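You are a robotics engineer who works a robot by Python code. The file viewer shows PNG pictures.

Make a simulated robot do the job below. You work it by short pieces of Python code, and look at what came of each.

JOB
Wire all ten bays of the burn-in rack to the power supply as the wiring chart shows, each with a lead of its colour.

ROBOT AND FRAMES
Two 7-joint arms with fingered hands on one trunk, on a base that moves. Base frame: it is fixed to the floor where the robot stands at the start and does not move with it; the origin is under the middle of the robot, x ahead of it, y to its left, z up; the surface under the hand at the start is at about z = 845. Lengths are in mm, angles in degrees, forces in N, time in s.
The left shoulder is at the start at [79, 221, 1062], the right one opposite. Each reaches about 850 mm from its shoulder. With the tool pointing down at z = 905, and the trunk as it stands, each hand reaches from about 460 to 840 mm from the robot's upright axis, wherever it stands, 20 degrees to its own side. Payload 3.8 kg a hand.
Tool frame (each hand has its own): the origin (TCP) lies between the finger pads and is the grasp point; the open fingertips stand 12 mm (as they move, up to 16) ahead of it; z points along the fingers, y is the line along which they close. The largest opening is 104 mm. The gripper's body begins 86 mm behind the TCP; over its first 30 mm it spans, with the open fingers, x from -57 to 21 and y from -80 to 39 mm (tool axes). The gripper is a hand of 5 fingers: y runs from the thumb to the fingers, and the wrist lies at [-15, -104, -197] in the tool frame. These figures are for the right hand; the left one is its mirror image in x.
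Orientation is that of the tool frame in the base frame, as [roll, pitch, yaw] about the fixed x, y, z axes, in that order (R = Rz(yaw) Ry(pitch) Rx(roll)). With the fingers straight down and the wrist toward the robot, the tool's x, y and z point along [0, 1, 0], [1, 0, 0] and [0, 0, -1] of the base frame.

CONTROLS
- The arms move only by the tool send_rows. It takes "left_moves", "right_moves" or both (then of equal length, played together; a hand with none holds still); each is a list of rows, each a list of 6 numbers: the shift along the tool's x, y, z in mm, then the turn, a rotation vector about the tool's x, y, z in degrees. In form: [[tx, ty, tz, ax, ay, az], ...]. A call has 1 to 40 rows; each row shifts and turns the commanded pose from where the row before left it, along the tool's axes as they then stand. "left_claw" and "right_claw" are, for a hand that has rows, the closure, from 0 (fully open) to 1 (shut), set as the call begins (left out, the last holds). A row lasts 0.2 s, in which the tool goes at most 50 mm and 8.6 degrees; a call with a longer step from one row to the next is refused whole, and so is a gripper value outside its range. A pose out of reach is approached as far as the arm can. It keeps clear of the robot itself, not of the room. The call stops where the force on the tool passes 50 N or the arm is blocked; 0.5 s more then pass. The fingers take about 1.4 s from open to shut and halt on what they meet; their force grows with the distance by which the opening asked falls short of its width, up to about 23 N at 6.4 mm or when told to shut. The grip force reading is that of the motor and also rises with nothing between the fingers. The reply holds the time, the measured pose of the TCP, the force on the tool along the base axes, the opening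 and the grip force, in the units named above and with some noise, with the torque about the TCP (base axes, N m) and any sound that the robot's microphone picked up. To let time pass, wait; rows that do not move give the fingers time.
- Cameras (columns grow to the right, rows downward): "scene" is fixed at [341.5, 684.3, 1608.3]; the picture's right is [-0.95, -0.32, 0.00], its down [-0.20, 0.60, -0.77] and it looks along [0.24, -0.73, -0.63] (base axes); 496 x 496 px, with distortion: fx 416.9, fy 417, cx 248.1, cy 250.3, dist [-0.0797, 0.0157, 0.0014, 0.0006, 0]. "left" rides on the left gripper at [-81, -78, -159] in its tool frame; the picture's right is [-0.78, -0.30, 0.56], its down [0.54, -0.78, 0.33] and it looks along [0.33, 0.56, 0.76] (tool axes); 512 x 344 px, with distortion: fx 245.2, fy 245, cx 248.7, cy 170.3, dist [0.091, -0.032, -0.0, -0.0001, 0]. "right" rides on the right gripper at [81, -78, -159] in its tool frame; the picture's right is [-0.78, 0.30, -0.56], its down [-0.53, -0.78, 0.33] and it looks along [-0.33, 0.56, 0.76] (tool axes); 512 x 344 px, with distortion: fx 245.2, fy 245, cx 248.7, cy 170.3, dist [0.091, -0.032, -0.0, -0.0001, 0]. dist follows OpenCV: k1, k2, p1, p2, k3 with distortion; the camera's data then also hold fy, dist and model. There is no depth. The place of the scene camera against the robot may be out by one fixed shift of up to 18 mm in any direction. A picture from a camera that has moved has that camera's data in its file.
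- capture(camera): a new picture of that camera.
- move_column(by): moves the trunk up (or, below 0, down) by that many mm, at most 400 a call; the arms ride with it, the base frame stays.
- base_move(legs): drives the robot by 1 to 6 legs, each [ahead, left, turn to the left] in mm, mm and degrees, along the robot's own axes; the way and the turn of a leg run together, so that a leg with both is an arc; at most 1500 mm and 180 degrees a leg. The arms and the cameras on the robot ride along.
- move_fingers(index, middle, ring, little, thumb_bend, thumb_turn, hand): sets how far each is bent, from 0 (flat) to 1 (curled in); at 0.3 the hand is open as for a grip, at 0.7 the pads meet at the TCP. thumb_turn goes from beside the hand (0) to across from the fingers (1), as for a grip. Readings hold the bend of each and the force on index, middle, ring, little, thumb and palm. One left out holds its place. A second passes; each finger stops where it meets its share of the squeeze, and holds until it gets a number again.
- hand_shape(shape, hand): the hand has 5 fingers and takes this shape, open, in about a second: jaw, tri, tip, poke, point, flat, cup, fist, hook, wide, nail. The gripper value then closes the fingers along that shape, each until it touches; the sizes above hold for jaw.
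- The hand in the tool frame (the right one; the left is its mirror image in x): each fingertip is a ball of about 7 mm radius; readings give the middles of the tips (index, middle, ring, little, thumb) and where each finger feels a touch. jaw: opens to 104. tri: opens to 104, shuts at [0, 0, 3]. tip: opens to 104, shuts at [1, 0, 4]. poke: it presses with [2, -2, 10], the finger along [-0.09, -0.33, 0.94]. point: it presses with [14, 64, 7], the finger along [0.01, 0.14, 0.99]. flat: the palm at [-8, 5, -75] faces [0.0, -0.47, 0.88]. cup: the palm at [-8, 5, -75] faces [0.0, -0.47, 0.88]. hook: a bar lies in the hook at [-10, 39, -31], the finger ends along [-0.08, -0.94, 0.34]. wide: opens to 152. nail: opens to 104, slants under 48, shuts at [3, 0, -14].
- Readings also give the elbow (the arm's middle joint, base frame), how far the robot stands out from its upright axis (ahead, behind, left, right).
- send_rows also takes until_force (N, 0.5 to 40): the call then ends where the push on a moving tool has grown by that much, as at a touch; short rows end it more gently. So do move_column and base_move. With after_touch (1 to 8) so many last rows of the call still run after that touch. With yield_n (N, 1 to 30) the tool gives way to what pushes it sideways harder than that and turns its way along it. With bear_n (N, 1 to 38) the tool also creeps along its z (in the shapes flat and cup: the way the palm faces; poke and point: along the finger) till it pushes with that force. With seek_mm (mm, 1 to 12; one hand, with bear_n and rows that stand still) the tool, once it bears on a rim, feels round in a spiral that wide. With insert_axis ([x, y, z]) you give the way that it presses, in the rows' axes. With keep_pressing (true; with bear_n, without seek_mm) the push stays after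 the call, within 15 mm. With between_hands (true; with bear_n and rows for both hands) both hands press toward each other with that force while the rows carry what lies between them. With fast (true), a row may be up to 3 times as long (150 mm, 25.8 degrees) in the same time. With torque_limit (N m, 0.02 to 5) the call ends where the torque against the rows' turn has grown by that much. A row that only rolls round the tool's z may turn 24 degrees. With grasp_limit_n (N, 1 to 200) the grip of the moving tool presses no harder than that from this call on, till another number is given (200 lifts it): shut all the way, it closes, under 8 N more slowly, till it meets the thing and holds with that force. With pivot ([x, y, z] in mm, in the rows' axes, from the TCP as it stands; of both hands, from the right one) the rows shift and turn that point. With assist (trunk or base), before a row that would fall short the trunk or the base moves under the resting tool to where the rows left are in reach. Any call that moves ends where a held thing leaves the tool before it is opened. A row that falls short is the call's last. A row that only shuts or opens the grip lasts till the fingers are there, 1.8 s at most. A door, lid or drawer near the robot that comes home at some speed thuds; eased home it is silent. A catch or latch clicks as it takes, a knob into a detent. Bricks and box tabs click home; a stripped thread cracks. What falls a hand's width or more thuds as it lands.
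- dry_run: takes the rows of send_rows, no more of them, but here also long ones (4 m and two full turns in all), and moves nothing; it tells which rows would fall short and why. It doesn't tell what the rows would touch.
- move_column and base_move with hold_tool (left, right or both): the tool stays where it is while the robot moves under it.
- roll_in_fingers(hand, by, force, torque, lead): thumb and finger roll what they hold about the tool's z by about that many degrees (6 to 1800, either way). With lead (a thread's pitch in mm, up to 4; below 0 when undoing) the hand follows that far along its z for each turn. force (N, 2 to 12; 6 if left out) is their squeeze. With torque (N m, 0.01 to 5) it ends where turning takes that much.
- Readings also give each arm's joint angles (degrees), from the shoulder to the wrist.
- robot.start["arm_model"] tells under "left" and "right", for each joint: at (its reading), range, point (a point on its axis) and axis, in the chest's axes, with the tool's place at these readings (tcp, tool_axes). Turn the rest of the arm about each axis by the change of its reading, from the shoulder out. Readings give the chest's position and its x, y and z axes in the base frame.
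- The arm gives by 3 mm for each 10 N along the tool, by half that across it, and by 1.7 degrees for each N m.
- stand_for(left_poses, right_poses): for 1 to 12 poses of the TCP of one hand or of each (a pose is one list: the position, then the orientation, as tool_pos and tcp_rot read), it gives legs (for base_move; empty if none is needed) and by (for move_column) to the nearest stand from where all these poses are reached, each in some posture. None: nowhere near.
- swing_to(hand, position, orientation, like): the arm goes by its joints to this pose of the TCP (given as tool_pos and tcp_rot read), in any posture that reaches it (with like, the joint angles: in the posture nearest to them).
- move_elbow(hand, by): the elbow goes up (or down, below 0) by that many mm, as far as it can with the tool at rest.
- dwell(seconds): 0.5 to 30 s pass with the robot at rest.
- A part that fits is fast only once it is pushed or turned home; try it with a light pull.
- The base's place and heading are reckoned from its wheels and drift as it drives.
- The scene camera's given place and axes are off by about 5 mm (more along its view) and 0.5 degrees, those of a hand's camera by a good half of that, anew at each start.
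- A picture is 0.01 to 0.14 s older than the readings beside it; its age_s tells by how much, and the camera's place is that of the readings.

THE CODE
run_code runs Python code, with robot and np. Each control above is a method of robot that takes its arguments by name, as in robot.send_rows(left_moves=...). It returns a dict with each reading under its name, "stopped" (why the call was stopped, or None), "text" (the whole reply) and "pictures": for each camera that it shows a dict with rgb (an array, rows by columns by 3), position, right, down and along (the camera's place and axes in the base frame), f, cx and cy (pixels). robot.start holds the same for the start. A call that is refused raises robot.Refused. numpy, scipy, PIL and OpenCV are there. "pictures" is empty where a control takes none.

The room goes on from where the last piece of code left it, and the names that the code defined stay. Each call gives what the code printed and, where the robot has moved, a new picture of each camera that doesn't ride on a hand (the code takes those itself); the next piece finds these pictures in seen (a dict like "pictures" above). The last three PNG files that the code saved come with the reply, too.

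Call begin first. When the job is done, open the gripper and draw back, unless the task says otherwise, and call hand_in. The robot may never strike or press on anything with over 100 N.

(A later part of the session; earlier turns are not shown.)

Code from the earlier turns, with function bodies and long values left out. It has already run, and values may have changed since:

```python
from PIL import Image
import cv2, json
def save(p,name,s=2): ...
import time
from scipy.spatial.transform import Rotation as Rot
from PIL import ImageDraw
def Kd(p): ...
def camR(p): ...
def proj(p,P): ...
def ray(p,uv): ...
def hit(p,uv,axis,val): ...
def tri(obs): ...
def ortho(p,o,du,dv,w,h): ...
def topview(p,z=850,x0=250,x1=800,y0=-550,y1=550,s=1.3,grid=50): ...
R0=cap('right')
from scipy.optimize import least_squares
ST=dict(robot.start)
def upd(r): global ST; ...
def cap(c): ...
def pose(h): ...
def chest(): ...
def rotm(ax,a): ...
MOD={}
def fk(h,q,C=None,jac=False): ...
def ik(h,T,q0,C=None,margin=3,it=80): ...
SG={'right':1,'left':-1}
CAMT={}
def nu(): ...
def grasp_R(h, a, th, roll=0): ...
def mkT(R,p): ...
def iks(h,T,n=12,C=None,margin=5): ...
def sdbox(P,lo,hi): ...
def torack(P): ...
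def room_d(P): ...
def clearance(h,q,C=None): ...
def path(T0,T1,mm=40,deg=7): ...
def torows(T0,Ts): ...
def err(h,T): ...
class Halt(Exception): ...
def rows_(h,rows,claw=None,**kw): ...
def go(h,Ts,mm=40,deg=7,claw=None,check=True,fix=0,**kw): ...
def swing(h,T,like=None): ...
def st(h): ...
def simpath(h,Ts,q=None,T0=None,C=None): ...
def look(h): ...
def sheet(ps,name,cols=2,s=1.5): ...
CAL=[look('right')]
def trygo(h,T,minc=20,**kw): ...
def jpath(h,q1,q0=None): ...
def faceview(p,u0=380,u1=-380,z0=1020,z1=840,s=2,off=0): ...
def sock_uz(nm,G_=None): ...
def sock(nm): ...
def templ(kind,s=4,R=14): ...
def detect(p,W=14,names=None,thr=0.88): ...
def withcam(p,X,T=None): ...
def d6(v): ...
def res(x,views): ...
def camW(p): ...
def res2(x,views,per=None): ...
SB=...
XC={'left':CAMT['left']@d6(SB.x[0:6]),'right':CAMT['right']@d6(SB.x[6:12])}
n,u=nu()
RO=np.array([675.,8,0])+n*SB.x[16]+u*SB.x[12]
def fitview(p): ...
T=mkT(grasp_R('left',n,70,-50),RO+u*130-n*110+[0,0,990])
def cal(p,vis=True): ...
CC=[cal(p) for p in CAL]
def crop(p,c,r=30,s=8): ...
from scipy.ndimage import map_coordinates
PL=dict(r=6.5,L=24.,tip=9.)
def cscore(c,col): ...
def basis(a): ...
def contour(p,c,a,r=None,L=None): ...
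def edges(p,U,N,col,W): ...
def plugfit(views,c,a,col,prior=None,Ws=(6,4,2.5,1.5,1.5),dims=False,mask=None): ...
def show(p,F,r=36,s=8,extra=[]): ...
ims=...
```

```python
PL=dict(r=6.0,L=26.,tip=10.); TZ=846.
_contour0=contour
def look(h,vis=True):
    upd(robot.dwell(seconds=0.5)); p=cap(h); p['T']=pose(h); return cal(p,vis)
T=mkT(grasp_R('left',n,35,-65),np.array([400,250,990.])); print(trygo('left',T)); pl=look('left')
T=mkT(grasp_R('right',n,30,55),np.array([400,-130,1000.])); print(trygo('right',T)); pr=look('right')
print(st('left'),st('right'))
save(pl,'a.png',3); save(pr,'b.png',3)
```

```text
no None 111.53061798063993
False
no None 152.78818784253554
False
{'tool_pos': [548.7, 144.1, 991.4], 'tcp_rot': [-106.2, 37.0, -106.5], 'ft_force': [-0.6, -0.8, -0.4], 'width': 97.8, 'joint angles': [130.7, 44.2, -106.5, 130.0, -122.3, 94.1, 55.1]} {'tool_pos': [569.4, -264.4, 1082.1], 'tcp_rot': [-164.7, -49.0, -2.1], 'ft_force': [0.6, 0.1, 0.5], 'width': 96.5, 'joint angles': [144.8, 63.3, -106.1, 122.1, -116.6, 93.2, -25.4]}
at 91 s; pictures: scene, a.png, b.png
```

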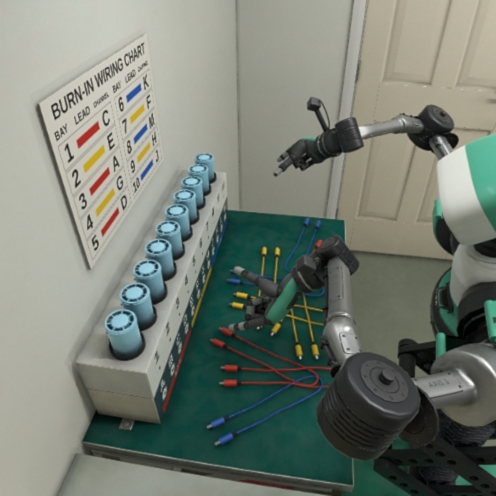

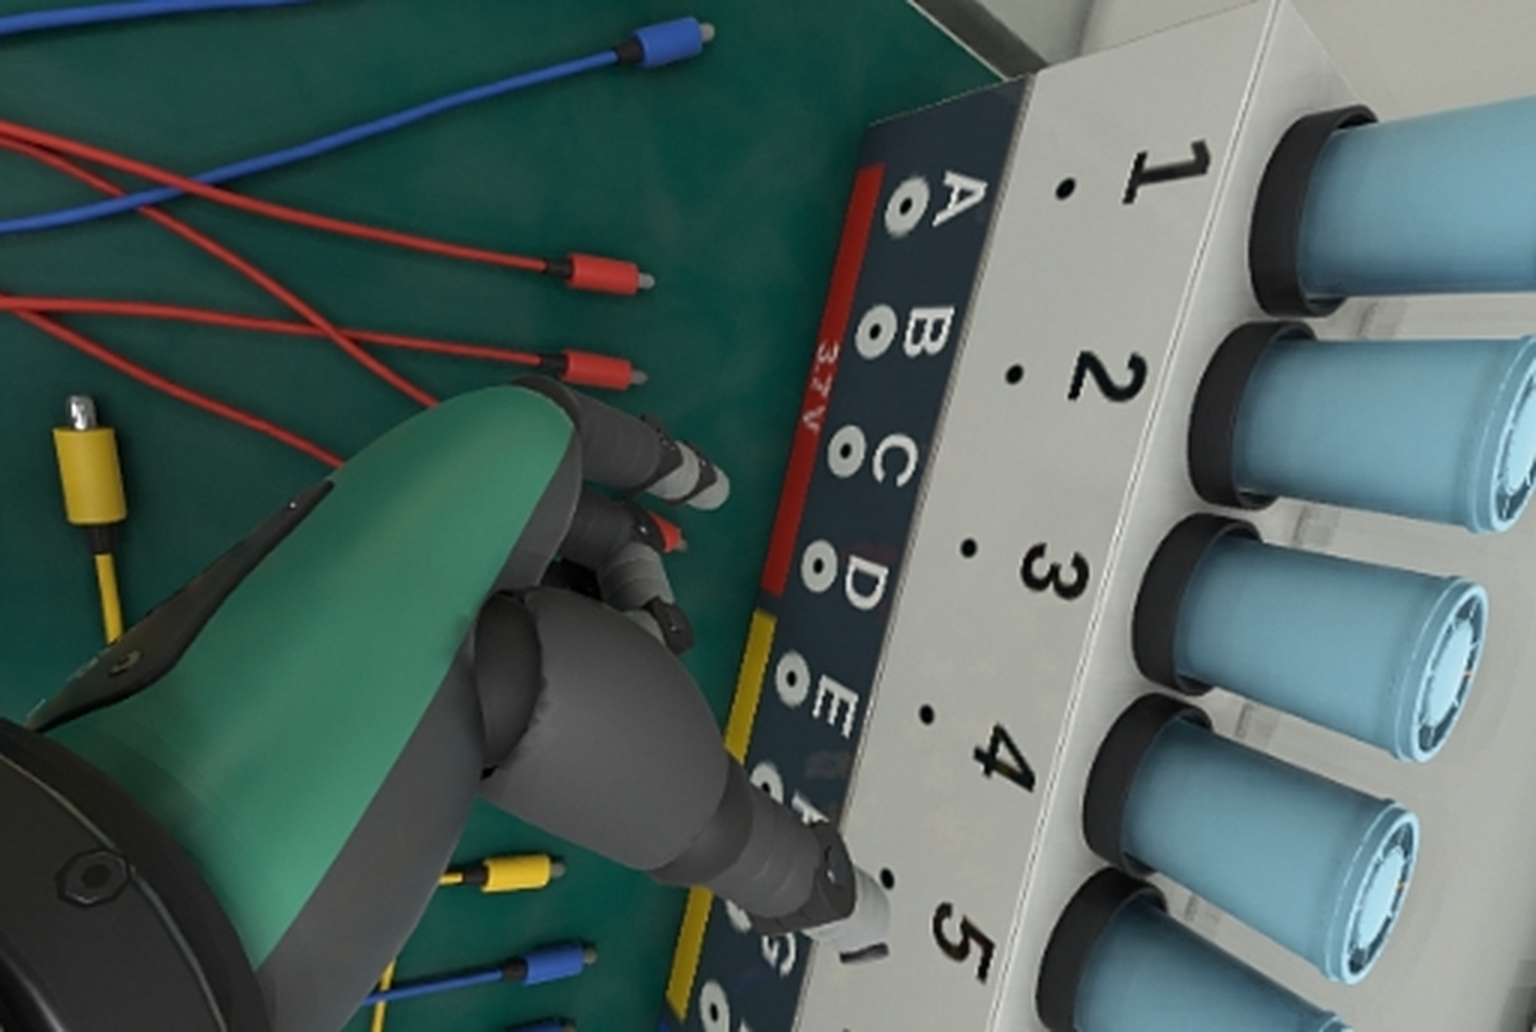

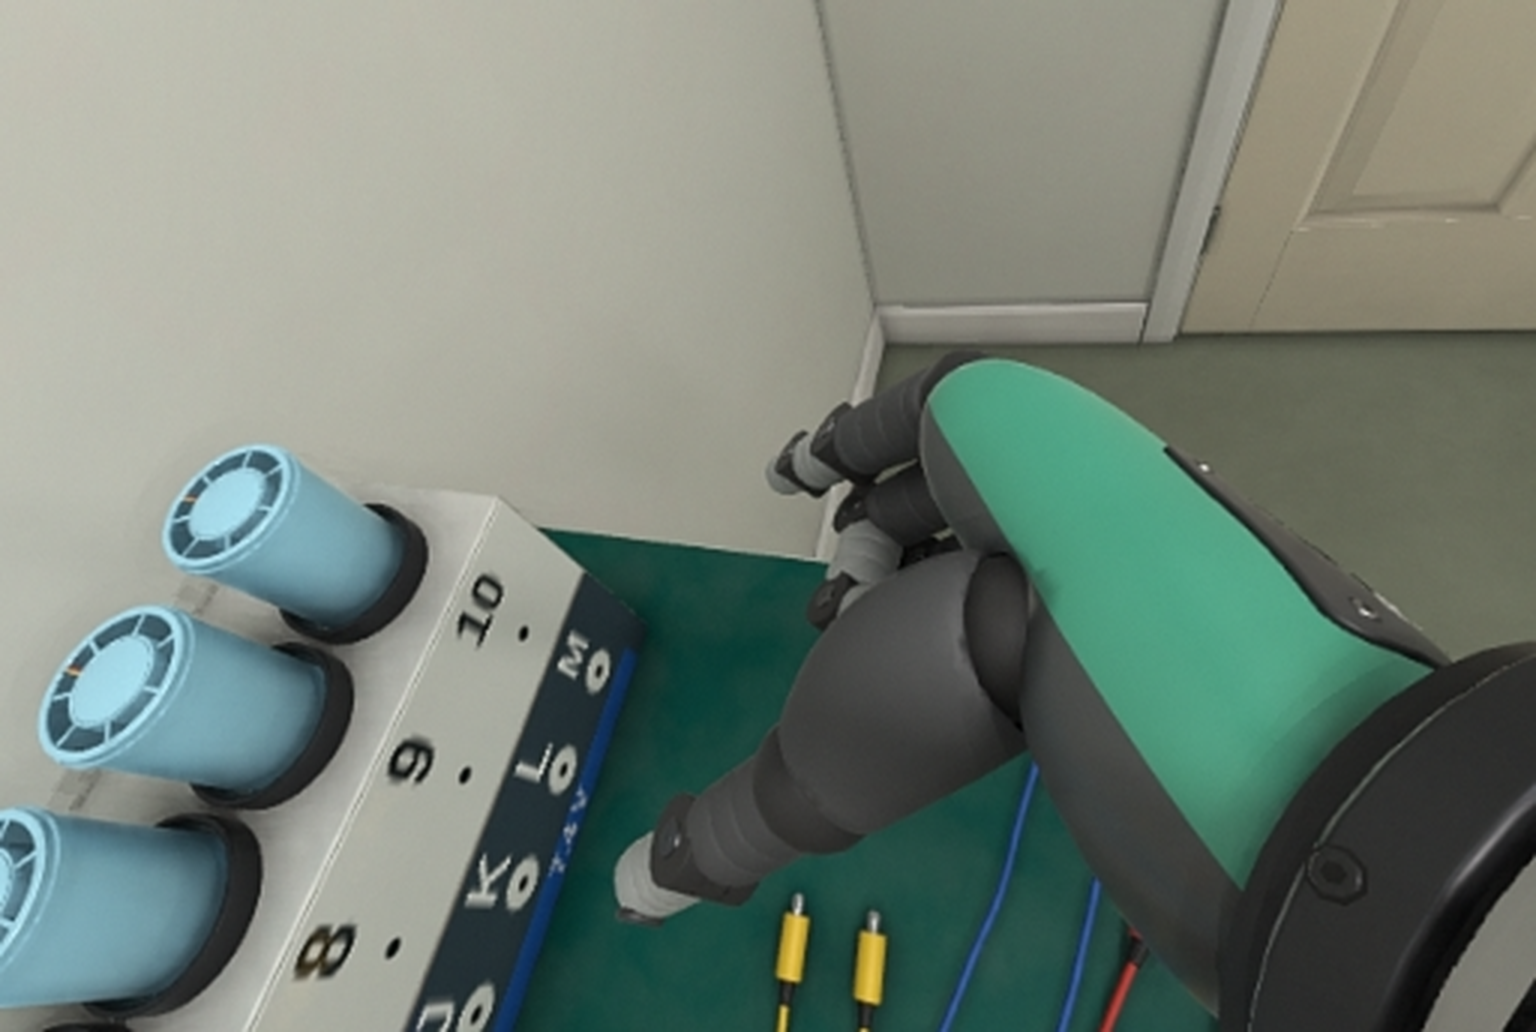

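```python
def contour(p,c,a,r=None,L=None):
    U,N=_contour0(p,c,a,r,L)
    return U,N
def rearmask(p,c,a):
    m=np.ones(42,bool)
    if (np.array(p['position'])-c)@a < -PL['L']/2-25: m[35:]=False
    return m
def findplugs(p,z=852.,s=2.,box=(250,760,-480,480)):
    x0,x1,y0,y1=box
    im=ortho(p,[x1,y1,z],[0,-1/s,0],[-1/s,0,0],int((y1-y0)*s),int((x1-x0)*s)); out=[]
    for col in 'ryb':
        m=(cscore(im,col)>0.3).astype(np.uint8); k=cv2.getStructuringElement(cv2.MORPH_ELLIPSE,(17,17)); mo=cv2.morphologyEx(m,cv2.MORPH_OPEN,k)
        N,lab,stt,cen=cv2.connectedComponentsWithStats(mo)
        for i in range(1,N):
            A=stt[i,4]/s/s
            if not 190<A<650: continue
            yy,xx=np.nonzero(lab==i); P=np.c_[x1-yy/s,y1-xx/s]; c=P.mean(0); w,V=np.linalg.eigh(np.cov(P.T)); a=V[:,1]
            if torack(np.r_[c,z])[0,0]>-6: continue
            def val(t):
                q=c+a*t; 
                j,i_=int((x1-q[0])*s),int((y1-q[1])*s)
                return im[np.clip(j,0,im.shape[0]-1),np.clip(i_,0,im.shape[1]-1)].astype(float)
            sc=sum(cscore(val(t),col)-cscore(val(-t),col) for t in range(25,36,2))+sum((val(-t).mean()-val(t).mean())/60 for t in (17,18,19))
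            if sc>0: a=-a
            out.append(dict(col=col,c=np.r_[c,z],a=np.r_[a,0],A=A,el=np.sqrt(w[1]/w[0])))
    return out
def desc(F):
    q=torack(F['c'])[0]; n,u=nu(); return '%s n=%.1f u=%.1f z=%.1f ang=%.1f el=%.1f'%(F.get('col',''),q[0],q[1],q[2],np.degrees(np.arctan2(F['a']@u,F['a']@n)),np.degrees(np.arcsin(F['a'][2])))
R0['T']=mkT(Rot.from_euler('xyz',robot.start['right_tcp_rot'],degrees=True).as_matrix(),robot.start['right_tool_pos']); R0['cam']='right'
PS=[]
for p in [CC[8],cal(R0),CC[1]]:
    for F in findplugs(p):
        if all(np.linalg.norm(F['c']-g['c'])>12 for g in PS): PS.append(F)
for i,F in enumerate(PS): print(i,desc(F),F['A'])
print(torack(np.array([[0,0,0],[260,360,0],[400,-430,0]])))
X,e=tri([(CC[0],(74,42)),(CC[1],(84,96))]); print('device top',torack(X),e)
X,e=tri([(CC[0],(174,57)),(CC[1],(171,81))]); print('rack corner',torack(X),e)
```

```text
0 r n=-70.6 u=136.9 z=852.0 ang=-18.9 el=0.0 340.25
1 r n=-83.2 u=101.8 z=852.0 ang=-22.7 el=0.0 331.0
2 r n=-109.6 u=197.0 z=852.0 ang=5.2 el=0.0 345.25
3 r n=-114.7 u=233.0 z=852.0 ang=11.6 el=0.0 338.0
4 y n=-96.8 u=-18.2 z=852.0 ang=-8.2 el=0.0 419.0
5 y n=-92.5 u=17.5 z=852.0 ang=-7.1 el=0.0 414.5
6 y n=-158.1 u=63.1 z=852.0 ang=71.6 el=0.0 407.75
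7 y n=-209.8 u=-64.5 z=852.0 ang=79.3 el=0.0 256.25
8 y n=-192.7 u=76.1 z=852.0 ang=69.2 el=0.0 402.75
9 y n=-222.5 u=-0.4 z=852.0 ang=-97.0 el=0.0 342.0
10 y n=-249.2 u=130.2 z=852.0 ang=102.5 el=0.0 373.5
11 y n=-284.7 u=124.2 z=852.0 ang=102.4 el=0.0 364.25
12 b n=-72.5 u=-101.9 z=852.0 ang=-6.0 el=0.0 344.75
13 b n=-70.2 u=-65.4 z=852.0 ang=-5.8 el=0.0 341.75
14 b n=-106.9 u=322.1 z=852.0 ang=37.0 el=0.0 329.75
15 b n=-128.3 u=351.2 z=852.0 ang=41.8 el=0.0 351.5
16 r n=-282.4 u=-253.3 z=852.0 ang=-110.5 el=0.0 336.0
17 r n=-314.8 u=-233.9 z=852.0 ang=-112.9 el=0.0 332.5
18 y n=-131.3 u=-196.4 z=852.0 ang=-85.5 el=0.0 427.75
19 y n=-168.1 u=-199.4 z=852.0 ang=-86.6 el=0.0 423.0
20 y n=-167.7 u=21.9 z=852.0 ang=20.9 el=0.0 635.25
21 b n=-278.0 u=-349.9 z=852.0 ang=-101.5 el=0.0 329.0
22 b n=-242.7 u=-359.5 z=852.0 ang=-100.4 el=0.0 311.0
[[-673.36   77.51    0.  ]
 [-358.61  390.77    0.  ]
 [-348.1  -411.47    0.  ]]
device top [[  58.23 -293.77 1077.87]] [0.15046187635005306, 0.1302781560366097]
rack corner [[   0.91 -335.51 1015.5 ]] [0.008357349097539971, 0.008166599683017067]
at 91 s; pictures: none, as the robot has not moved
```

```python
C0=chest()
QN={'left':np.array([110,35,-80,95,-80,95,0.]),'right':np.array([105,35,-75,95,-125,100,-30.])}
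def marg(h,q): return np.minimum(q-MOD[h]['rng'][:,0],MOD[h]['rng'][:,1]-q).min()
def feas(h,T,C,ms=(15,8,2)):
    out=0
    for m in ms:
        q,ok=ik(h,T,QN[h],C,m,it=50)
        if ok: return m
    return 0
t0=time.time()
for th in [35]:
  for lab,ang,roll,z in [('pick 0',0,0,852),('pick-90',-90,0,852),('pick-135',-135,0,852),('pick 45',45,0,852),('pick 90',90,0,852),('pick180',180,0,852),('ins lo',0,-25,887),('ins hi',0,-25,963)]:
    print(lab,'  y=',list(range(-200,501,100)))
    a=np.array([np.cos(np.radians(ang)),np.sin(np.radians(ang)),0])
    for x in ([450,550,650,750] if 'pick' in lab else [660,720,780]):
        print('   ',x,[feas('left',mkT(grasp_R('left',a,th,roll),[x,y,z]),C0) for y in range(-200,501,100)])
print(time.time()-t0)
```

```text
pick 0   y= [-200, -100, 0, 100, 200, 300, 400, 500]
    450 [0, 2, 15, 15, 2, 0, 2, 8]
    550 [0, 2, 15, 15, 15, 15, 15, 15]
    650 [0, 0, 15, 15, 15, 15, 15, 15]
    750 [0, 0, 0, 15, 15, 15, 15, 15]
pick-90   y= [-200, -100, 0, 100, 200, 300, 400, 500]
    450 [15, 15, 2, 2, 8, 15, 0, 0]
    550 [15, 15, 15, 15, 15, 15, 0, 0]
    650 [15, 15, 15, 15, 15, 8, 0, 0]
    750 [0, 15, 15, 15, 8, 0, 0, 0]
pick-135   y= [-200, -100, 0, 100, 200, 300, 400, 500]
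    450 [15, 15, 8, 0, 0, 0, 0, 0]
    550 [8, 2, 0, 0, 0, 0, 0, 0]
    650 [0, 0, 0, 0, 0, 0, 0, 0]
    750 [0, 0, 0, 0, 0, 0, 0, 0]
pick 45   y= [-200, -100, 0, 100, 200, 300, 400, 500]
    450 [0, 0, 2, 15, 8, 8, 2, 2]
    550 [0, 0, 0, 8, 8, 8, 8, 8]
    650 [0, 0, 0, 0, 8, 8, 15, 15]
    750 [0, 0, 0, 0, 0, 0, 0, 0]
pick 90   y= [-200, -100, 0, 100, 200, 300, 400, 500]
    450 [0, 0, 0, 8, 8, 2, 2, 2]
    550 [0, 0, 0, 0, 0, 2, 2, 2]
    650 [0, 0, 0, 0, 0, 0, 0, 0]
    750 [0, 0, 0, 0, 0, 0, 0, 0]
pick180   y= [-200, -100, 0, 100, 200, 300, 400, 500]
    450 [15, 15, 15, 15, 15, 15, 8, 0]
    550 [0, 0, 15, 15, 8, 0, 0, 0]
    650 [0, 0, 0, 0, 0, 0, 0, 0]
    750 [0, 0, 0, 0, 0, 0, 0, 0]
ins lo   y= [-200, -100, 0, 100, 200, 300, 400, 500]
    660 [0, 15, 15, 15, 15, 15, 15, 15]
    720 [0, 0, 15, 15, 15, 15, 15, 15]
    780 [0, 0, 0, 15, 15, 15, 15, 0]
ins hi   y= [-200, -100, 0, 100, 200, 300, 400, 500]
    660 [0, 8, 15, 15, 15, 15, 15, 15]
    720 [0, 0, 15, 15, 15, 15, 15, 15]
    780 [0, 0, 0, 15, 15, 15, 15, 0]
8.508073568344116
at 91 s; pictures: none, as the robot has not moved
```

```python
def W(nn,uu,z):
    n,u=nu(); return RO+n*nn+u*uu+[0,0,z]
def AX(ang):
    n,u=nu(); return n*np.cos(np.radians(ang))+u*np.sin(np.radians(ang))
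F=PS[3]; TH=35
T=mkT(grasp_R('left',F['a'],TH,0),F['c']+[0,0,50])
print(trygo('left',T,claw=0.79)); pl=look('left'); print(ST['left_fingertips'],ST['left_width'],st('left'),pl.get('dx'))
Fp=plugfit([pl],F['c'],F['a'],'r',prior=lambda c,a:[(c[2]-852)*1,a[2]*30]); print(desc(Fp),Fp['n'],Fp['rms'])
T=mkT(grasp_R('right',AX(60),70,30),W(-150,60,930)); print(simpath('right',[T]))
sheet([pl,show(pl,Fp,40,4)],'a.png',2,2)
```

```text
True
[[0.1, 18.5, 3.5], [8.6, -3.5, -47.3], [24.6, -7.3, -55.2], [37.6, -8.2, -62.0], [0.1, -19.3, 3.7]] 22.9 {'tool_pos': [526.4, 244.2, 900.8], 'tcp_rot': [180.0, 35.2, -159.0], 'ft_force': [0.2, 0.6, -0.9], 'width': 22.9, 'joint angles': [133.1, 36.5, -123.0, 114.7, -103.4, 108.1, 12.6]} [ 1.16  0.51 -0.93 -0.14  0.11  0.02]
 n=-114.8 u=233.1 z=852.0 ang=6.7 el=0.0 [3] [0.06]
(array([ 114.86,   43.05, -106.77,  124.69, -142.26,   40.46,   -6.1 ]), np.float64(53.54744889458675))
at 96 s; pictures: scene
```

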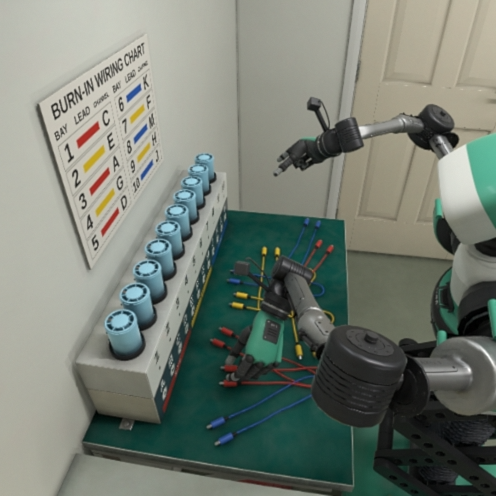

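View /workdir/runs/start0/a.png

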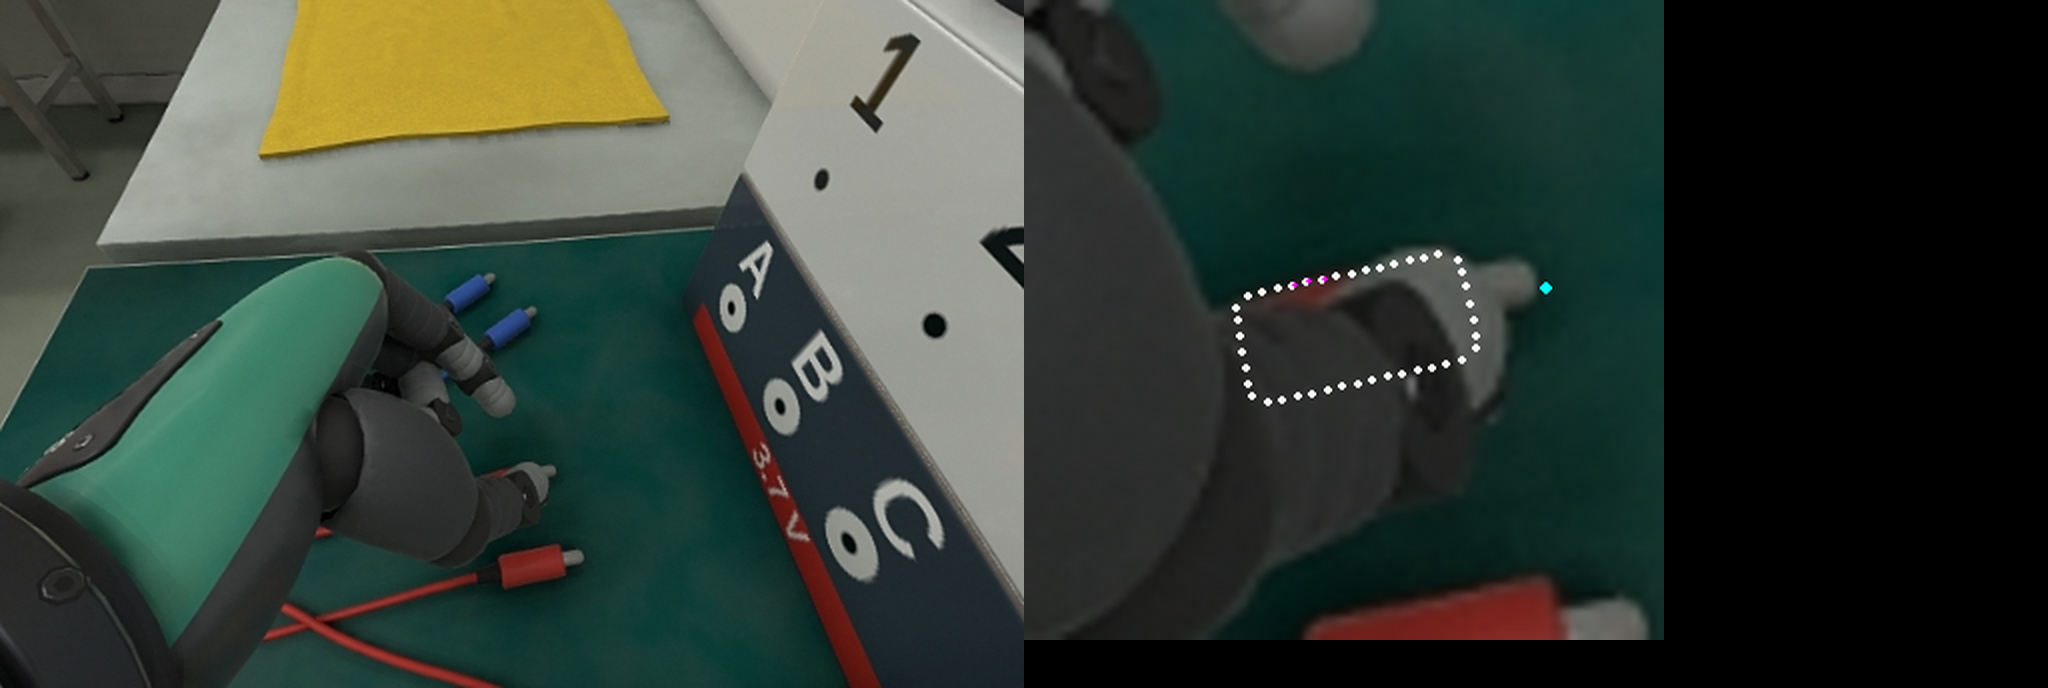

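```python
HS=np.array([[83,-79,-160,28],[45,-85,-170,25],[-15,-104,-197,42],[-15,-70,-150,45],[-15,-40,-115,42],[-15,-5,-85,40],[-15,15,-65,30],[0,-35,-45,20],[0,0,0,18],[0,25,-25,15]],float)
def spheres(h,q,C=None):
    T,pts=fk(h,q,C); S=HS.copy(); S[:,0]*=SG[h]
    P=[S[:,:3]@T[:3,:3].T+T[:3,3]]; r=[S[:,3]]
    for a,b,rr in [(3,4,50),(4,5,42),(5,6,45)]:
        P.append(np.linspace(pts[a],pts[b],4)); r.append([rr]*4)
    return np.vstack(P),np.concatenate(r)
def clearance(h,q,C=None,tips=False):
    P,r=spheres(h,q,C); d=room_d(P)-r
    if not tips: d[7:10]=1e3
    return d.min()
OT={'left':'right','right':'left'}
def armgap(h,q,qo=None):
    P,r=spheres(h,q); Q,s=spheres(OT[h],np.array(ST[OT[h]+'_joint angles']) if qo is None else qo)
    return (np.linalg.norm(P[:,None]-Q[None],axis=2)-r[:,None]-s[None]).min()
def simpath(h,Ts,q=None,T0=None,C=None,tips=False,margin=0.5,gap=True):
    q=np.array(ST[h+'_joint angles']) if q is None else q; t=pose(h) if T0 is None else T0; c=1e9
    for T in Ts:
        for X in path(t,T,40,12):
            q,ok=ik(h,X,q,C,margin,it=40)
            if not ok: return None,c
            c=min(c,clearance(h,q,C,tips),armgap(h,q) if gap else 1e9)
        t=T
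    return q,c
def lookpose(h,cp,tg,roll,px=(120,170)):
    x=(px[0]-248.7)/245*SG[h]; y=(px[1]-170.3)/245; v=np.array([x,y,1]); v/=np.linalg.norm(v)
    d=np.array(tg)-cp; d/=np.linalg.norm(d)
    e1,e2=basis(d); f1=np.cross(v,[0,1,0]); f1/=np.linalg.norm(f1); f2=np.cross(v,f1)
    Rr=rotm(d,np.radians(roll))@np.c_[d,e1,e2]@np.c_[v,f1,f2].T
    return mkT(Rr,cp)@np.linalg.inv(XC[h])
def planlook(h,tg,dirs,dists=(260,300),minc=35,qo=None,maxn=1):
    res=[]; q0=np.array(ST[h+'_joint angles']); P0=pose(h)
    for az,el in dirs:
        d=AX(az)*np.cos(np.radians(el))+[0,0,np.sin(np.radians(el))]
        for D in dists:
            for px in [(120,170),(70,170),(130,80),(120,260)]:
                for roll in range(0,360,20):
                    T=lookpose(h,tg+d*D,tg,roll,px)
                    S=HS.copy(); S[:,0]*=SG[h]
                    if (room_d(S[:,:3]@T[:3,:3].T+T[:3,3])-S[:,3]).min()<minc: continue
                    ang=np.degrees(np.linalg.norm(Rot.from_matrix(P0[:3,:3].T@T[:3,:3]).as_rotvec()))
                    res.append((ang+D/5+dirs.index((az,el))*15,T,(az,el,D,px,roll)))
    res.sort(key=lambda x:x[0]); 
    for sc,T,info in res[:150]:
        q,ok=ik(h,T,q0,None,8,it=40)
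        if not ok or clearance(h,q,None,True)<minc or armgap(h,q,qo)<minc: continue
        q,c=simpath(h,[T],tips=True,margin=2)
        if q is not None and c>minc*0.8:
            d=robot.dry_run(**{h+'_moves':torows(P0,path(P0,T))[:40]})
            if 'every row is in reach' in d['text']: return T,info,c
    return None,None,None
T,info,c=planlook('right',F['c']+[0,0,20],[(-85,15),(-80,25),(-100,20)]); print(info,c)
if T is not None:
    go('right',T); pr=look('right'); print(st('right'),pr.get('dx')); save(pr,'a.png',3)
```

```text
(-85, 15, 300, (120, 260), 20) 40.751896520294565
{'tool_pos': [466.0, 105.2, 913.2], 'tcp_rot': [-114.1, 46.7, -12.2], 'ft_force': [0.2, 0.3, -1.0], 'width': 96.5, 'joint angles': [101.7, 25.1, -89.7, 83.7, -40.2, 75.2, -14.1]} None
at 104 s; pictures: scene, a.png
```

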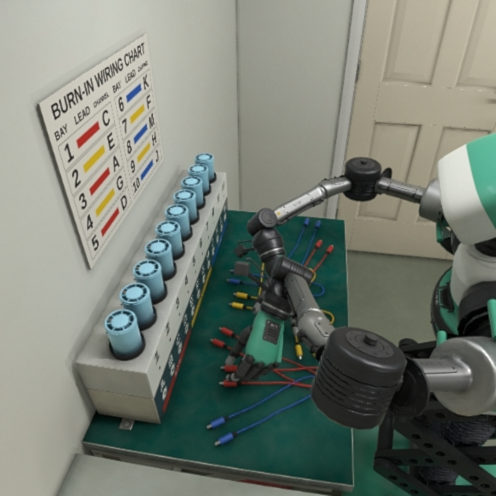

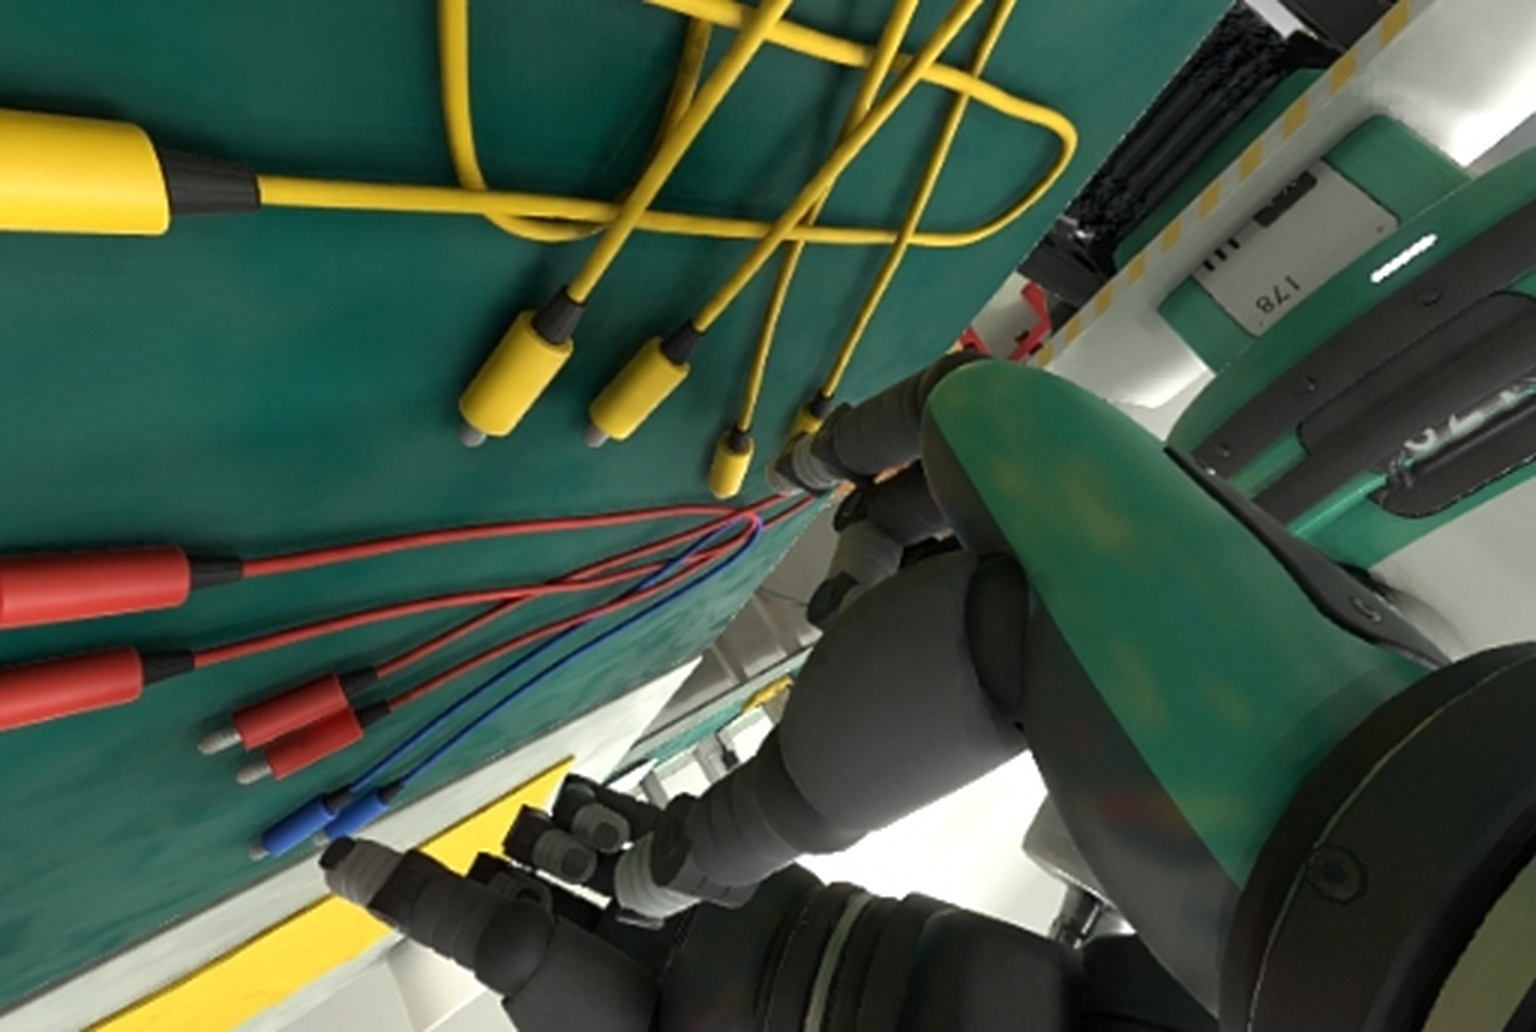

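```python
def sideview(p,c,a,off=0,R=110,s=5):
    a=np.array(a); e=np.cross([0,0,1],a)
    im=Image.fromarray(ortho(p,c+e*off-a*R+[0,0,70],a/s,[0,0,-1/s],int(150*s),int(100*s))); d=ImageDraw.Draw(im)
    for z in range(-20,70,10): d.line([0,(70-z)*s,15,(70-z)*s],fill='white'); d.text((18,(70-z)*s-5),str(z),fill='white'); d.line([0,(70-z)*s,750,(70-z)*s],fill=(255,255,255) if z==0 else None,width=1) if z==0 else None
    return im
Tl=pose('left'); a1=sideview(pr,Tl[:3,3],F['a'],-18); a2=sideview(pr,Tl[:3,3],F['a'],25)
T=mkT(grasp_R('left',F['a'],TH,0),F['c']+[0,0,18]); go('left',T); pl=look('left'); pr=look('right'); print(pl.get('dx'),st('left'))
Fp=plugfit([pl],F['c'],F['a'],'r',prior=lambda c,a:[(c[2]-852)*1,a[2]*30]); print(desc(Fp),Fp['n'],Fp['rms'])
sheet([a1,a2,show(pl,Fp,45,6),crop(pr,proj(pr,F['c'])[0],45,6)],'a.png',2,1)
```

```text
[-0.14  0.72 -0.52  0.22  0.15  0.11] {'tool_pos': [524.5, 242.9, 870.2], 'tcp_rot': [179.8, 34.7, -158.9], 'ft_force': [0.0, -0.2, -0.4], 'width': 22.9, 'joint angles': [129.2, 35.4, -124.6, 113.9, -105.5, 105.9, 14.9]}
 n=-115.0 u=233.3 z=852.0 ang=10.0 el=0.0 [35] [0.11]
at 109 s; pictures: scene, a.png
```

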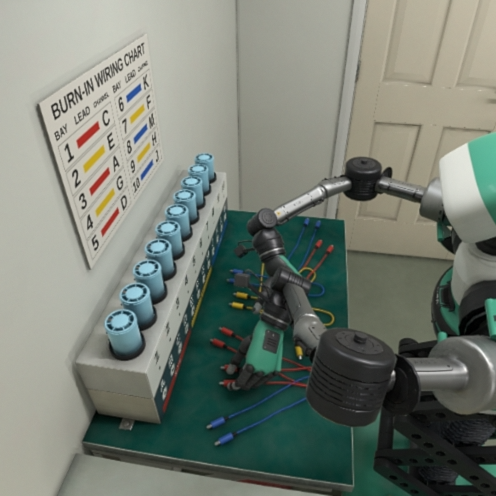

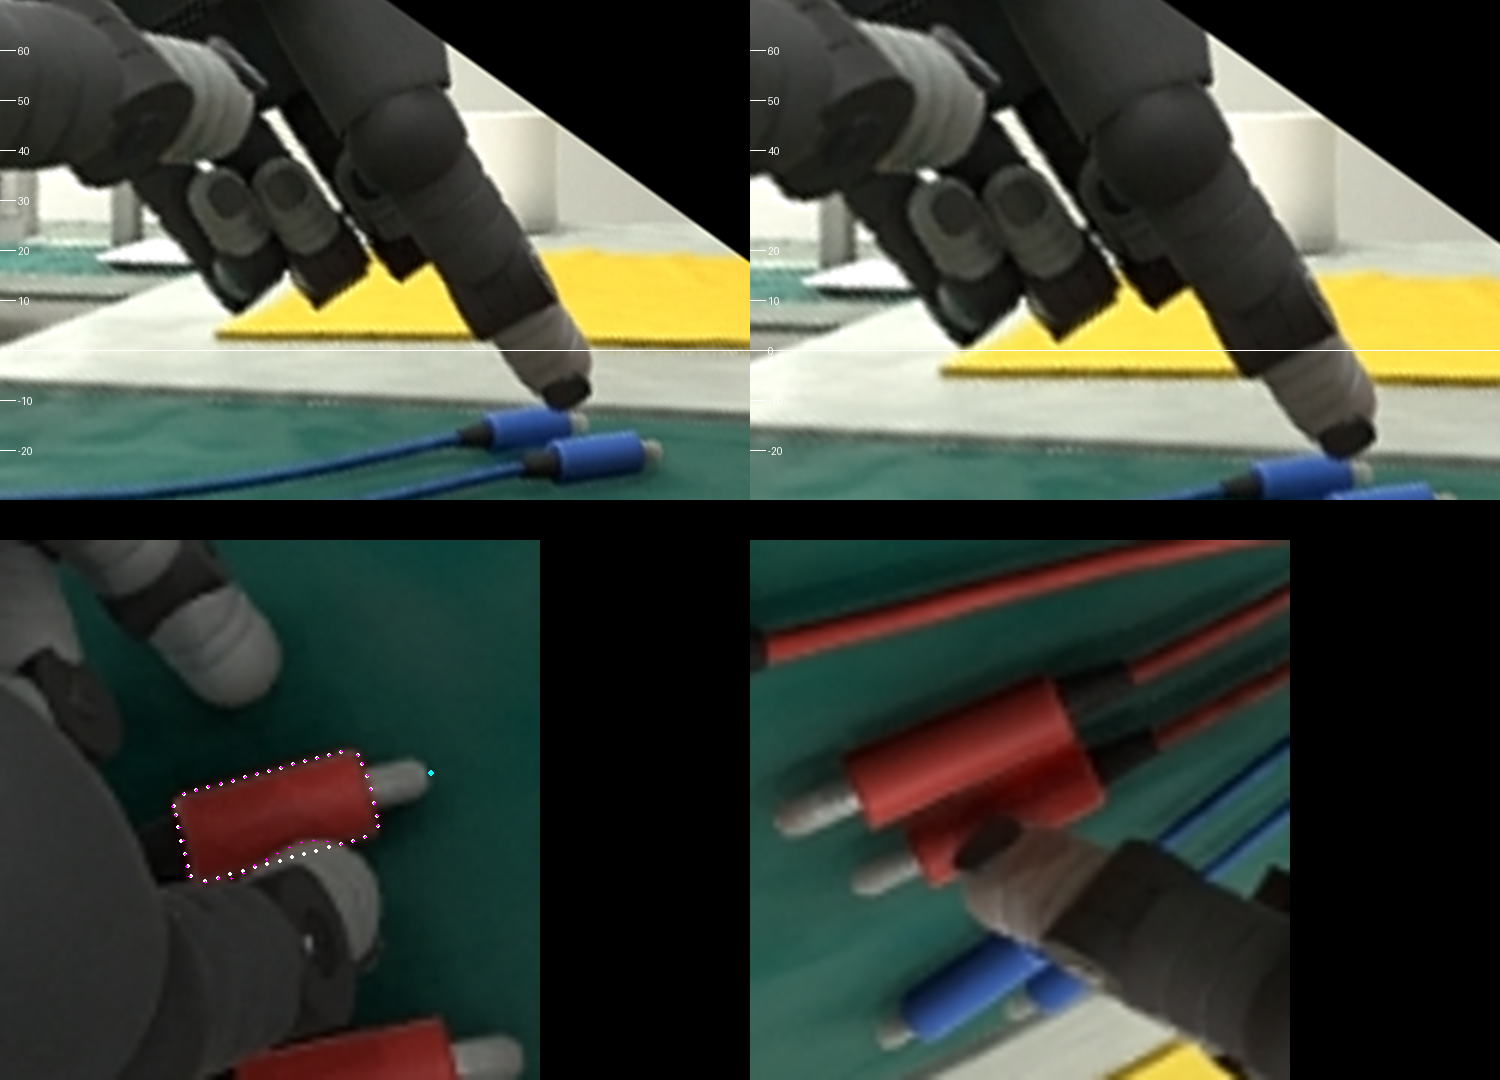

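```python
def tv(p): return p.get('Tv',p['T'])
def torel(p,Tw):
    # pose Tw (as seen) -> the same pose in the arm's readings
    return p['T']@np.linalg.inv(tv(p))@Tw
def ballmid(h):
    f=np.array(ST[h+'_fingertips']); return (f[0]+f[4])/2
def brief(h,r=None):
    print({k:ST.get(h+'_'+k) for k in ['tool_pos','ft_force','mean force','width','grip_force','finger forces']},ST.get('stopped'),[l for l in ST['text'].split('\n') if any(w in l for w in('sound','touch','heard','click','felt'))])
Rg=grasp_R('left',Fp['a'],TH,0); b=ballmid('left'); print(b)
Tg=mkT(Rg,np.r_[Fp['c'][:2],853.]-Rg@b)
Tr=torel(pl,Tg); T1=Tr.copy(); T1[2,3]+=5
go('left',T1,mm=8,fix=1); brief('left')
T2=Tr.copy(); T2[2,3]-=4
r=go('left',T2,mm=1,until_force=2.0); brief('left'); print(Tr[:3,3]); print(r['text'])
pl=look('left'); pr=look('right'); print(tv(pl)[:3,3],Tg[:3,3])
sheet([show(pl,Fp,45,6),crop(pr,proj(pr,F['c'])[0],45,6)],'a.png',2,1)
```

```text
[ 0.1 -0.4  3.6]
{'tool_pos': [524.8, 242.8, 861.0], 'ft_force': [1.1, 0.3, 0.4], 'mean force': [-0.24, 0.2, 0.01], 'width': 22.9, 'grip_force': 0.0, 'finger forces': [0.1, 0.1, 0.0, 0.0, 0.1, 0.0]} None []
{'tool_pos': [524.3, 242.4, 856.7], 'ft_force': [0.4, 0.1, 1.2], 'mean force': [-0.24, 0.2, 0.01], 'width': 23.4, 'grip_force': 0.1, 'finger forces': [0.0, 0.0, 0.1, 0.0, 1.6, 0.1]} stopped in row 5 (left hand): the force on the tool changed by as much as was asked; the commanded pose now lies on the row's line, as far along as the tool got ['left_touch: [-, -, -, -, [5.3, -19.8, 11.6]]']
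[524.32 243.15 855.5 ]
time_s: 114.4
left_tool_pos: [524.3, 242.4, 856.7]
left_tcp_rot: [179.9, 35.2, -160.1]
left_ft_force: [0.4, 0.1, 1.2]
left_wrist_torque: [0.02, -0.02, -0.01]
left_width: 23.4
left_grip_force: 0.1
left_shape: tip
left_bend: [0.61, 0.93, 0.95, 0.96, 0.62, 1.0]
left_finger forces: [0.0, 0.0, 0.1, 0.0, 1.6, 0.1]
left_fingertips: [[0.1, 18.5, 3.5], [8.6, -3.5, -47.3], [24.6, -7.3, -55.2], [37.6, -8.2, -62.0], [-0.6, -17.7, 3.0]]
left_touch: [-, -, -, -, [5.3, -19.8, 11.6]]
left_joint angles: [127.9, 35.3, -125.6, 114.5, -107.6, 104.6, 15.7]
left_elbow: [316.6, 372.5, 1151.5]
right_tool_pos: [467.0, 105.2, 911.2]
right_tcp_rot: [-114.4, 46.8, -12.5]
right_ft_force: [0.2, -0.8, 0.0]
right_wrist_torque: [0.03, 0.05, 0.0]
right_width: 96.5
right_grip_force: 0.0
right_shape: tip
right_bend: [0.31, 0.93, 0.95, 0.96, 0.34, 0.97]
right_finger forces: [0.0, 0.0, 0.0, 0.0, 0.0, 0.0]
right_fingertips: [[1.2, 56.0, 2.9], [-8.9, -3.9, -47.5], [-25.8, -6.6, -54.8], [-35.3, -8.0, -61.8], [0.1, -60.0, 1.7]]
right_joint angles: [101.3, 25.0, -89.8, 83.4, -40.3, 75.2, -14.5]
right_elbow: [355.6, -320.3, 1053.3]
left joints allow a turn about the tool's z of: [80.0, -190.0]
trunk travel left (down, up): [-152.0, 304.0]
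robot x, y, heading: [-0.1, 1.4, 0.1]
stands out: [615.0, 316.0, 443.0, 383.0]
chest position: [40.6, -0.1, 1073.5]
chest axes: [[0.9708, 0.0, -0.2399], [0.0, 1.0, 0.0], [0.2399, 0.0, 0.9708]]
stopped in row 5 (left hand): the force on the tool changed by as much as was asked; the commanded pose now lies on the row's line, as far along as the tool got
[523.08 243.07 858.84] [523.87 243.71 856.01]
at 117 s; pictures: scene, a.png
```

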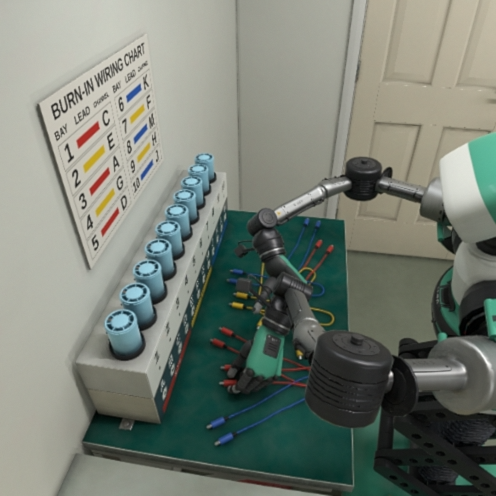

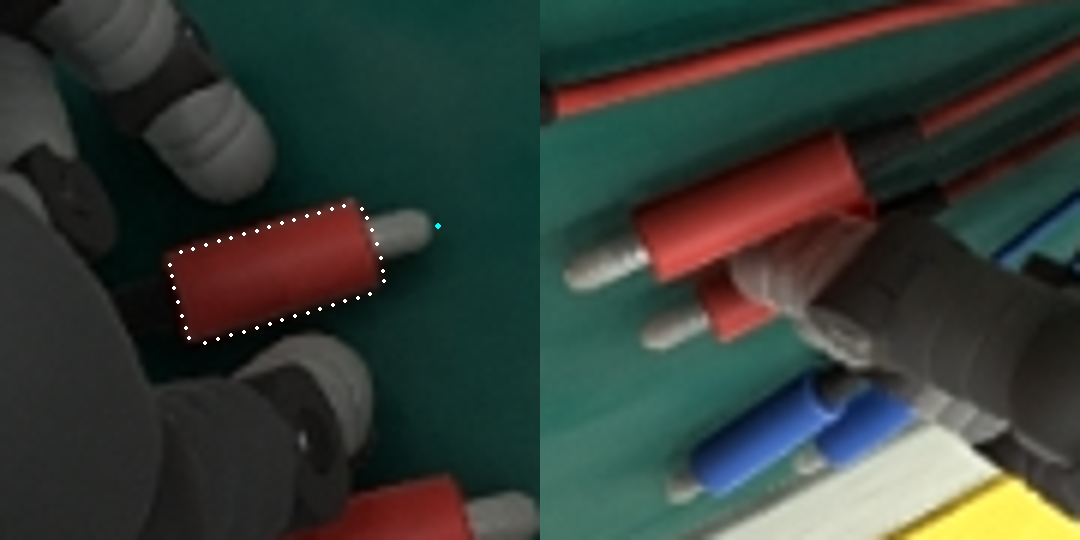

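```python
r=rows_('left',[[0]*6]*3,claw=1.0,grasp_limit_n=15); brief('left'); print(ST['left_fingertips'])
p1=look('left')
T=pose('left'); T[2,3]+=25; go('left',T,mm=6); brief('left'); print(ST['left_fingertips'])
pl=look('left'); pr=look('right')
c0=tv(pl)[:3,3]+[0,0,-6]
Fh=plugfit([pl,pr],c0,Fp['a'],'r'); print(desc(Fh),Fh['n'],Fh['rms'],pl.get('dx'),pr.get('dx'))
Ti=np.linalg.inv(tv(pl)); print(Ti[:3,:3]@Fh['c']+Ti[:3,3],Ti[:3,:3]@Fh['a'])
sheet([show(p1,Fp,40,6),show(pl,Fh,40,6),show(pr,Fh,40,6)],'a.png',3,1)
```

```text
{'tool_pos': [524.2, 242.2, 856.9], 'ft_force': [0.4, 0.1, 0.7], 'mean force': [0.08, -0.16, 1.77], 'width': 3.6, 'grip_force': 6.7, 'finger forces': [6.0, 0.1, 0.0, 0.0, 6.4, 0.1]} None ['left_touch: [[-0.1, 2.8, 6.2], -, -, -, [0.4, -6.8, 4.9]]']
[[-1.9, 7.8, 3.9], [9.5, -4.0, -55.9], [25.2, -7.1, -62.7], [36.6, -8.2, -69.1], [-0.4, -12.8, 2.8]]
{'tool_pos': [524.7, 242.3, 882.9], 'ft_force': [0.0, 0.6, -0.6], 'mean force': [-0.11, 0.21, 0.65], 'width': 4.7, 'grip_force': 7.0, 'finger forces': [5.9, 0.0, 0.0, 0.1, 6.1, 0.0]} None ['left_touch: [[0.0, 3.6, 4.7], -, -, -, [0.3, -8.3, 4.4]]']
[[-1.5, 7.8, 4.0], [8.0, -3.2, -57.9], [25.0, -4.5, -66.7], [36.0, -4.7, -70.5], [-0.4, -12.8, 2.8]]
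 n=-113.5 u=231.4 z=874.2 ang=8.5 el=-0.2 [25, 8] [0.17, 1.48] [ 0.58  0.7  -0.41  0.13  0.23  0.12] None
[ 2.16 -1.67  9.04] [-0.82 -0.03  0.58]
at 126 s; pictures: scene, a.png
```

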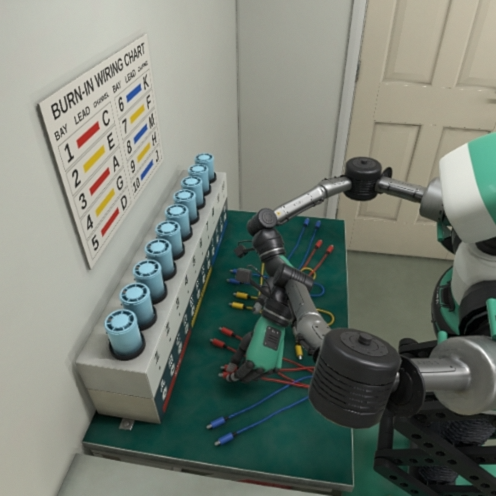

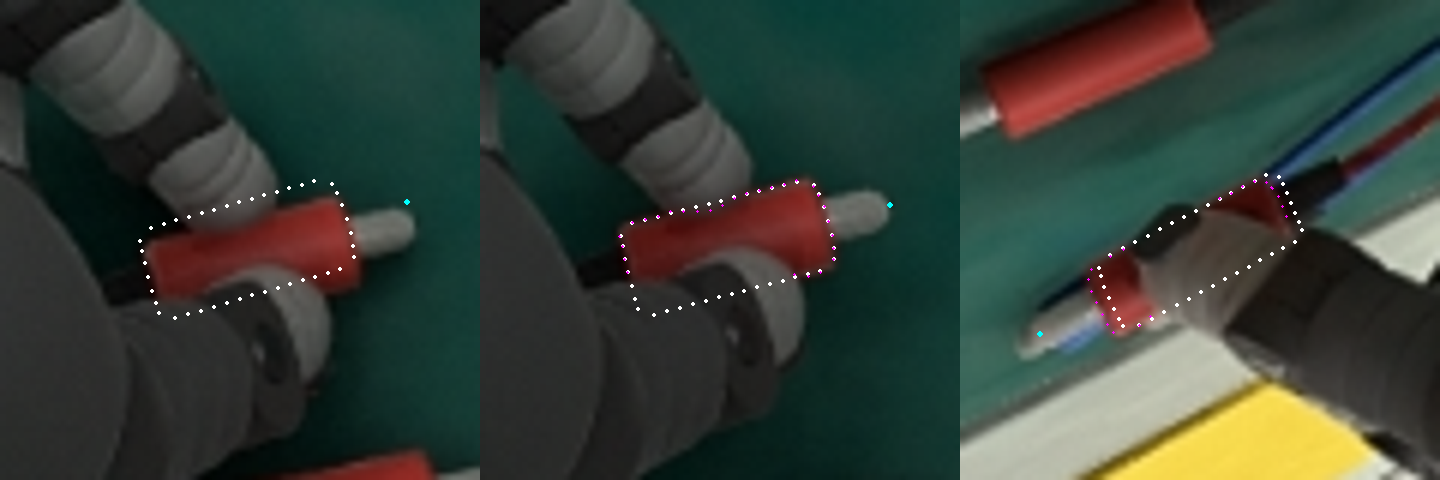

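```python
T=pose('right'); T[:3,3]+=[-10,-60,120]; print(trygo('right',T,minc=10))
def inhand(p,F):
    Ti=np.linalg.inv(tv(p)); return dict(c=Ti[:3,:3]@F['c']+Ti[:3,3],a=Ti[:3,:3]@F['a'])
def align(a,b):
    a=a/np.linalg.norm(a); b=b/np.linalg.norm(b); v=np.cross(a,b); s=np.linalg.norm(v)
    return np.eye(3) if s<1e-9 else rotm(v/s,np.arctan2(s,a@b))
def insT(h,H,nm,gap,roll,th=None):
    n,u=nu(); Rg=grasp_R(h,n,TH if th is None else th,roll); Rg=align(Rg@H['a'],n)@Rg
    tipT=H['c']+H['a']*(PL['L']/2+PL['tip']); return mkT(Rg,sock(nm)-n*gap-Rg@tipT)
H=inhand(pl,Fh)
T=insT('left',H,'A',30,-25); T[2,3]+=10
print(simpath('left',[T])); go('left',T,mm=20,deg=5); brief('left')
T,info,c=planlook('right',sock('A')-n*35,[(-125,20),(-120,30),(-135,15),(-110,25)],dists=(280,330),minc=45); print(info,c)
if T is not None: go('right',T)
pl=look('left'); pr=look('right'); print(pl.get('dx'),pr.get('dx'),list(pl['det']),list(pr['det']))
sheet([pl,pr],'a.png',2,1.5)
```

```text
no [111.12  34.21 -83.63  88.43 -33.23  85.06  -7.24] -7.961872776674646
False
(array([ 137.46,   65.91, -123.85,  115.62, -111.14,   81.73,  -10.8 ]), np.float64(56.53450335868445))
{'tool_pos': [571.5, 321.8, 902.2], 'ft_force': [-0.5, 0.7, -0.3], 'mean force': [0.29, -0.16, -0.2], 'width': 4.1, 'grip_force': 6.7, 'finger forces': [5.7, 0.0, 0.0, 0.0, 5.1, 0.0]} None ['left_touch: [[0.1, 4.2, 6.2], -, -, -, [-0.5, -7.7, 5.0]]']
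(-125, 20, 330, (120, 260), 0) 43.10151494034449
[-0.08 -0.12 -0.28 -0.02  0.17  0.12] None ['1', 'A', 'B'] ['A', 'B']
at 135 s; pictures: scene, a.png
```

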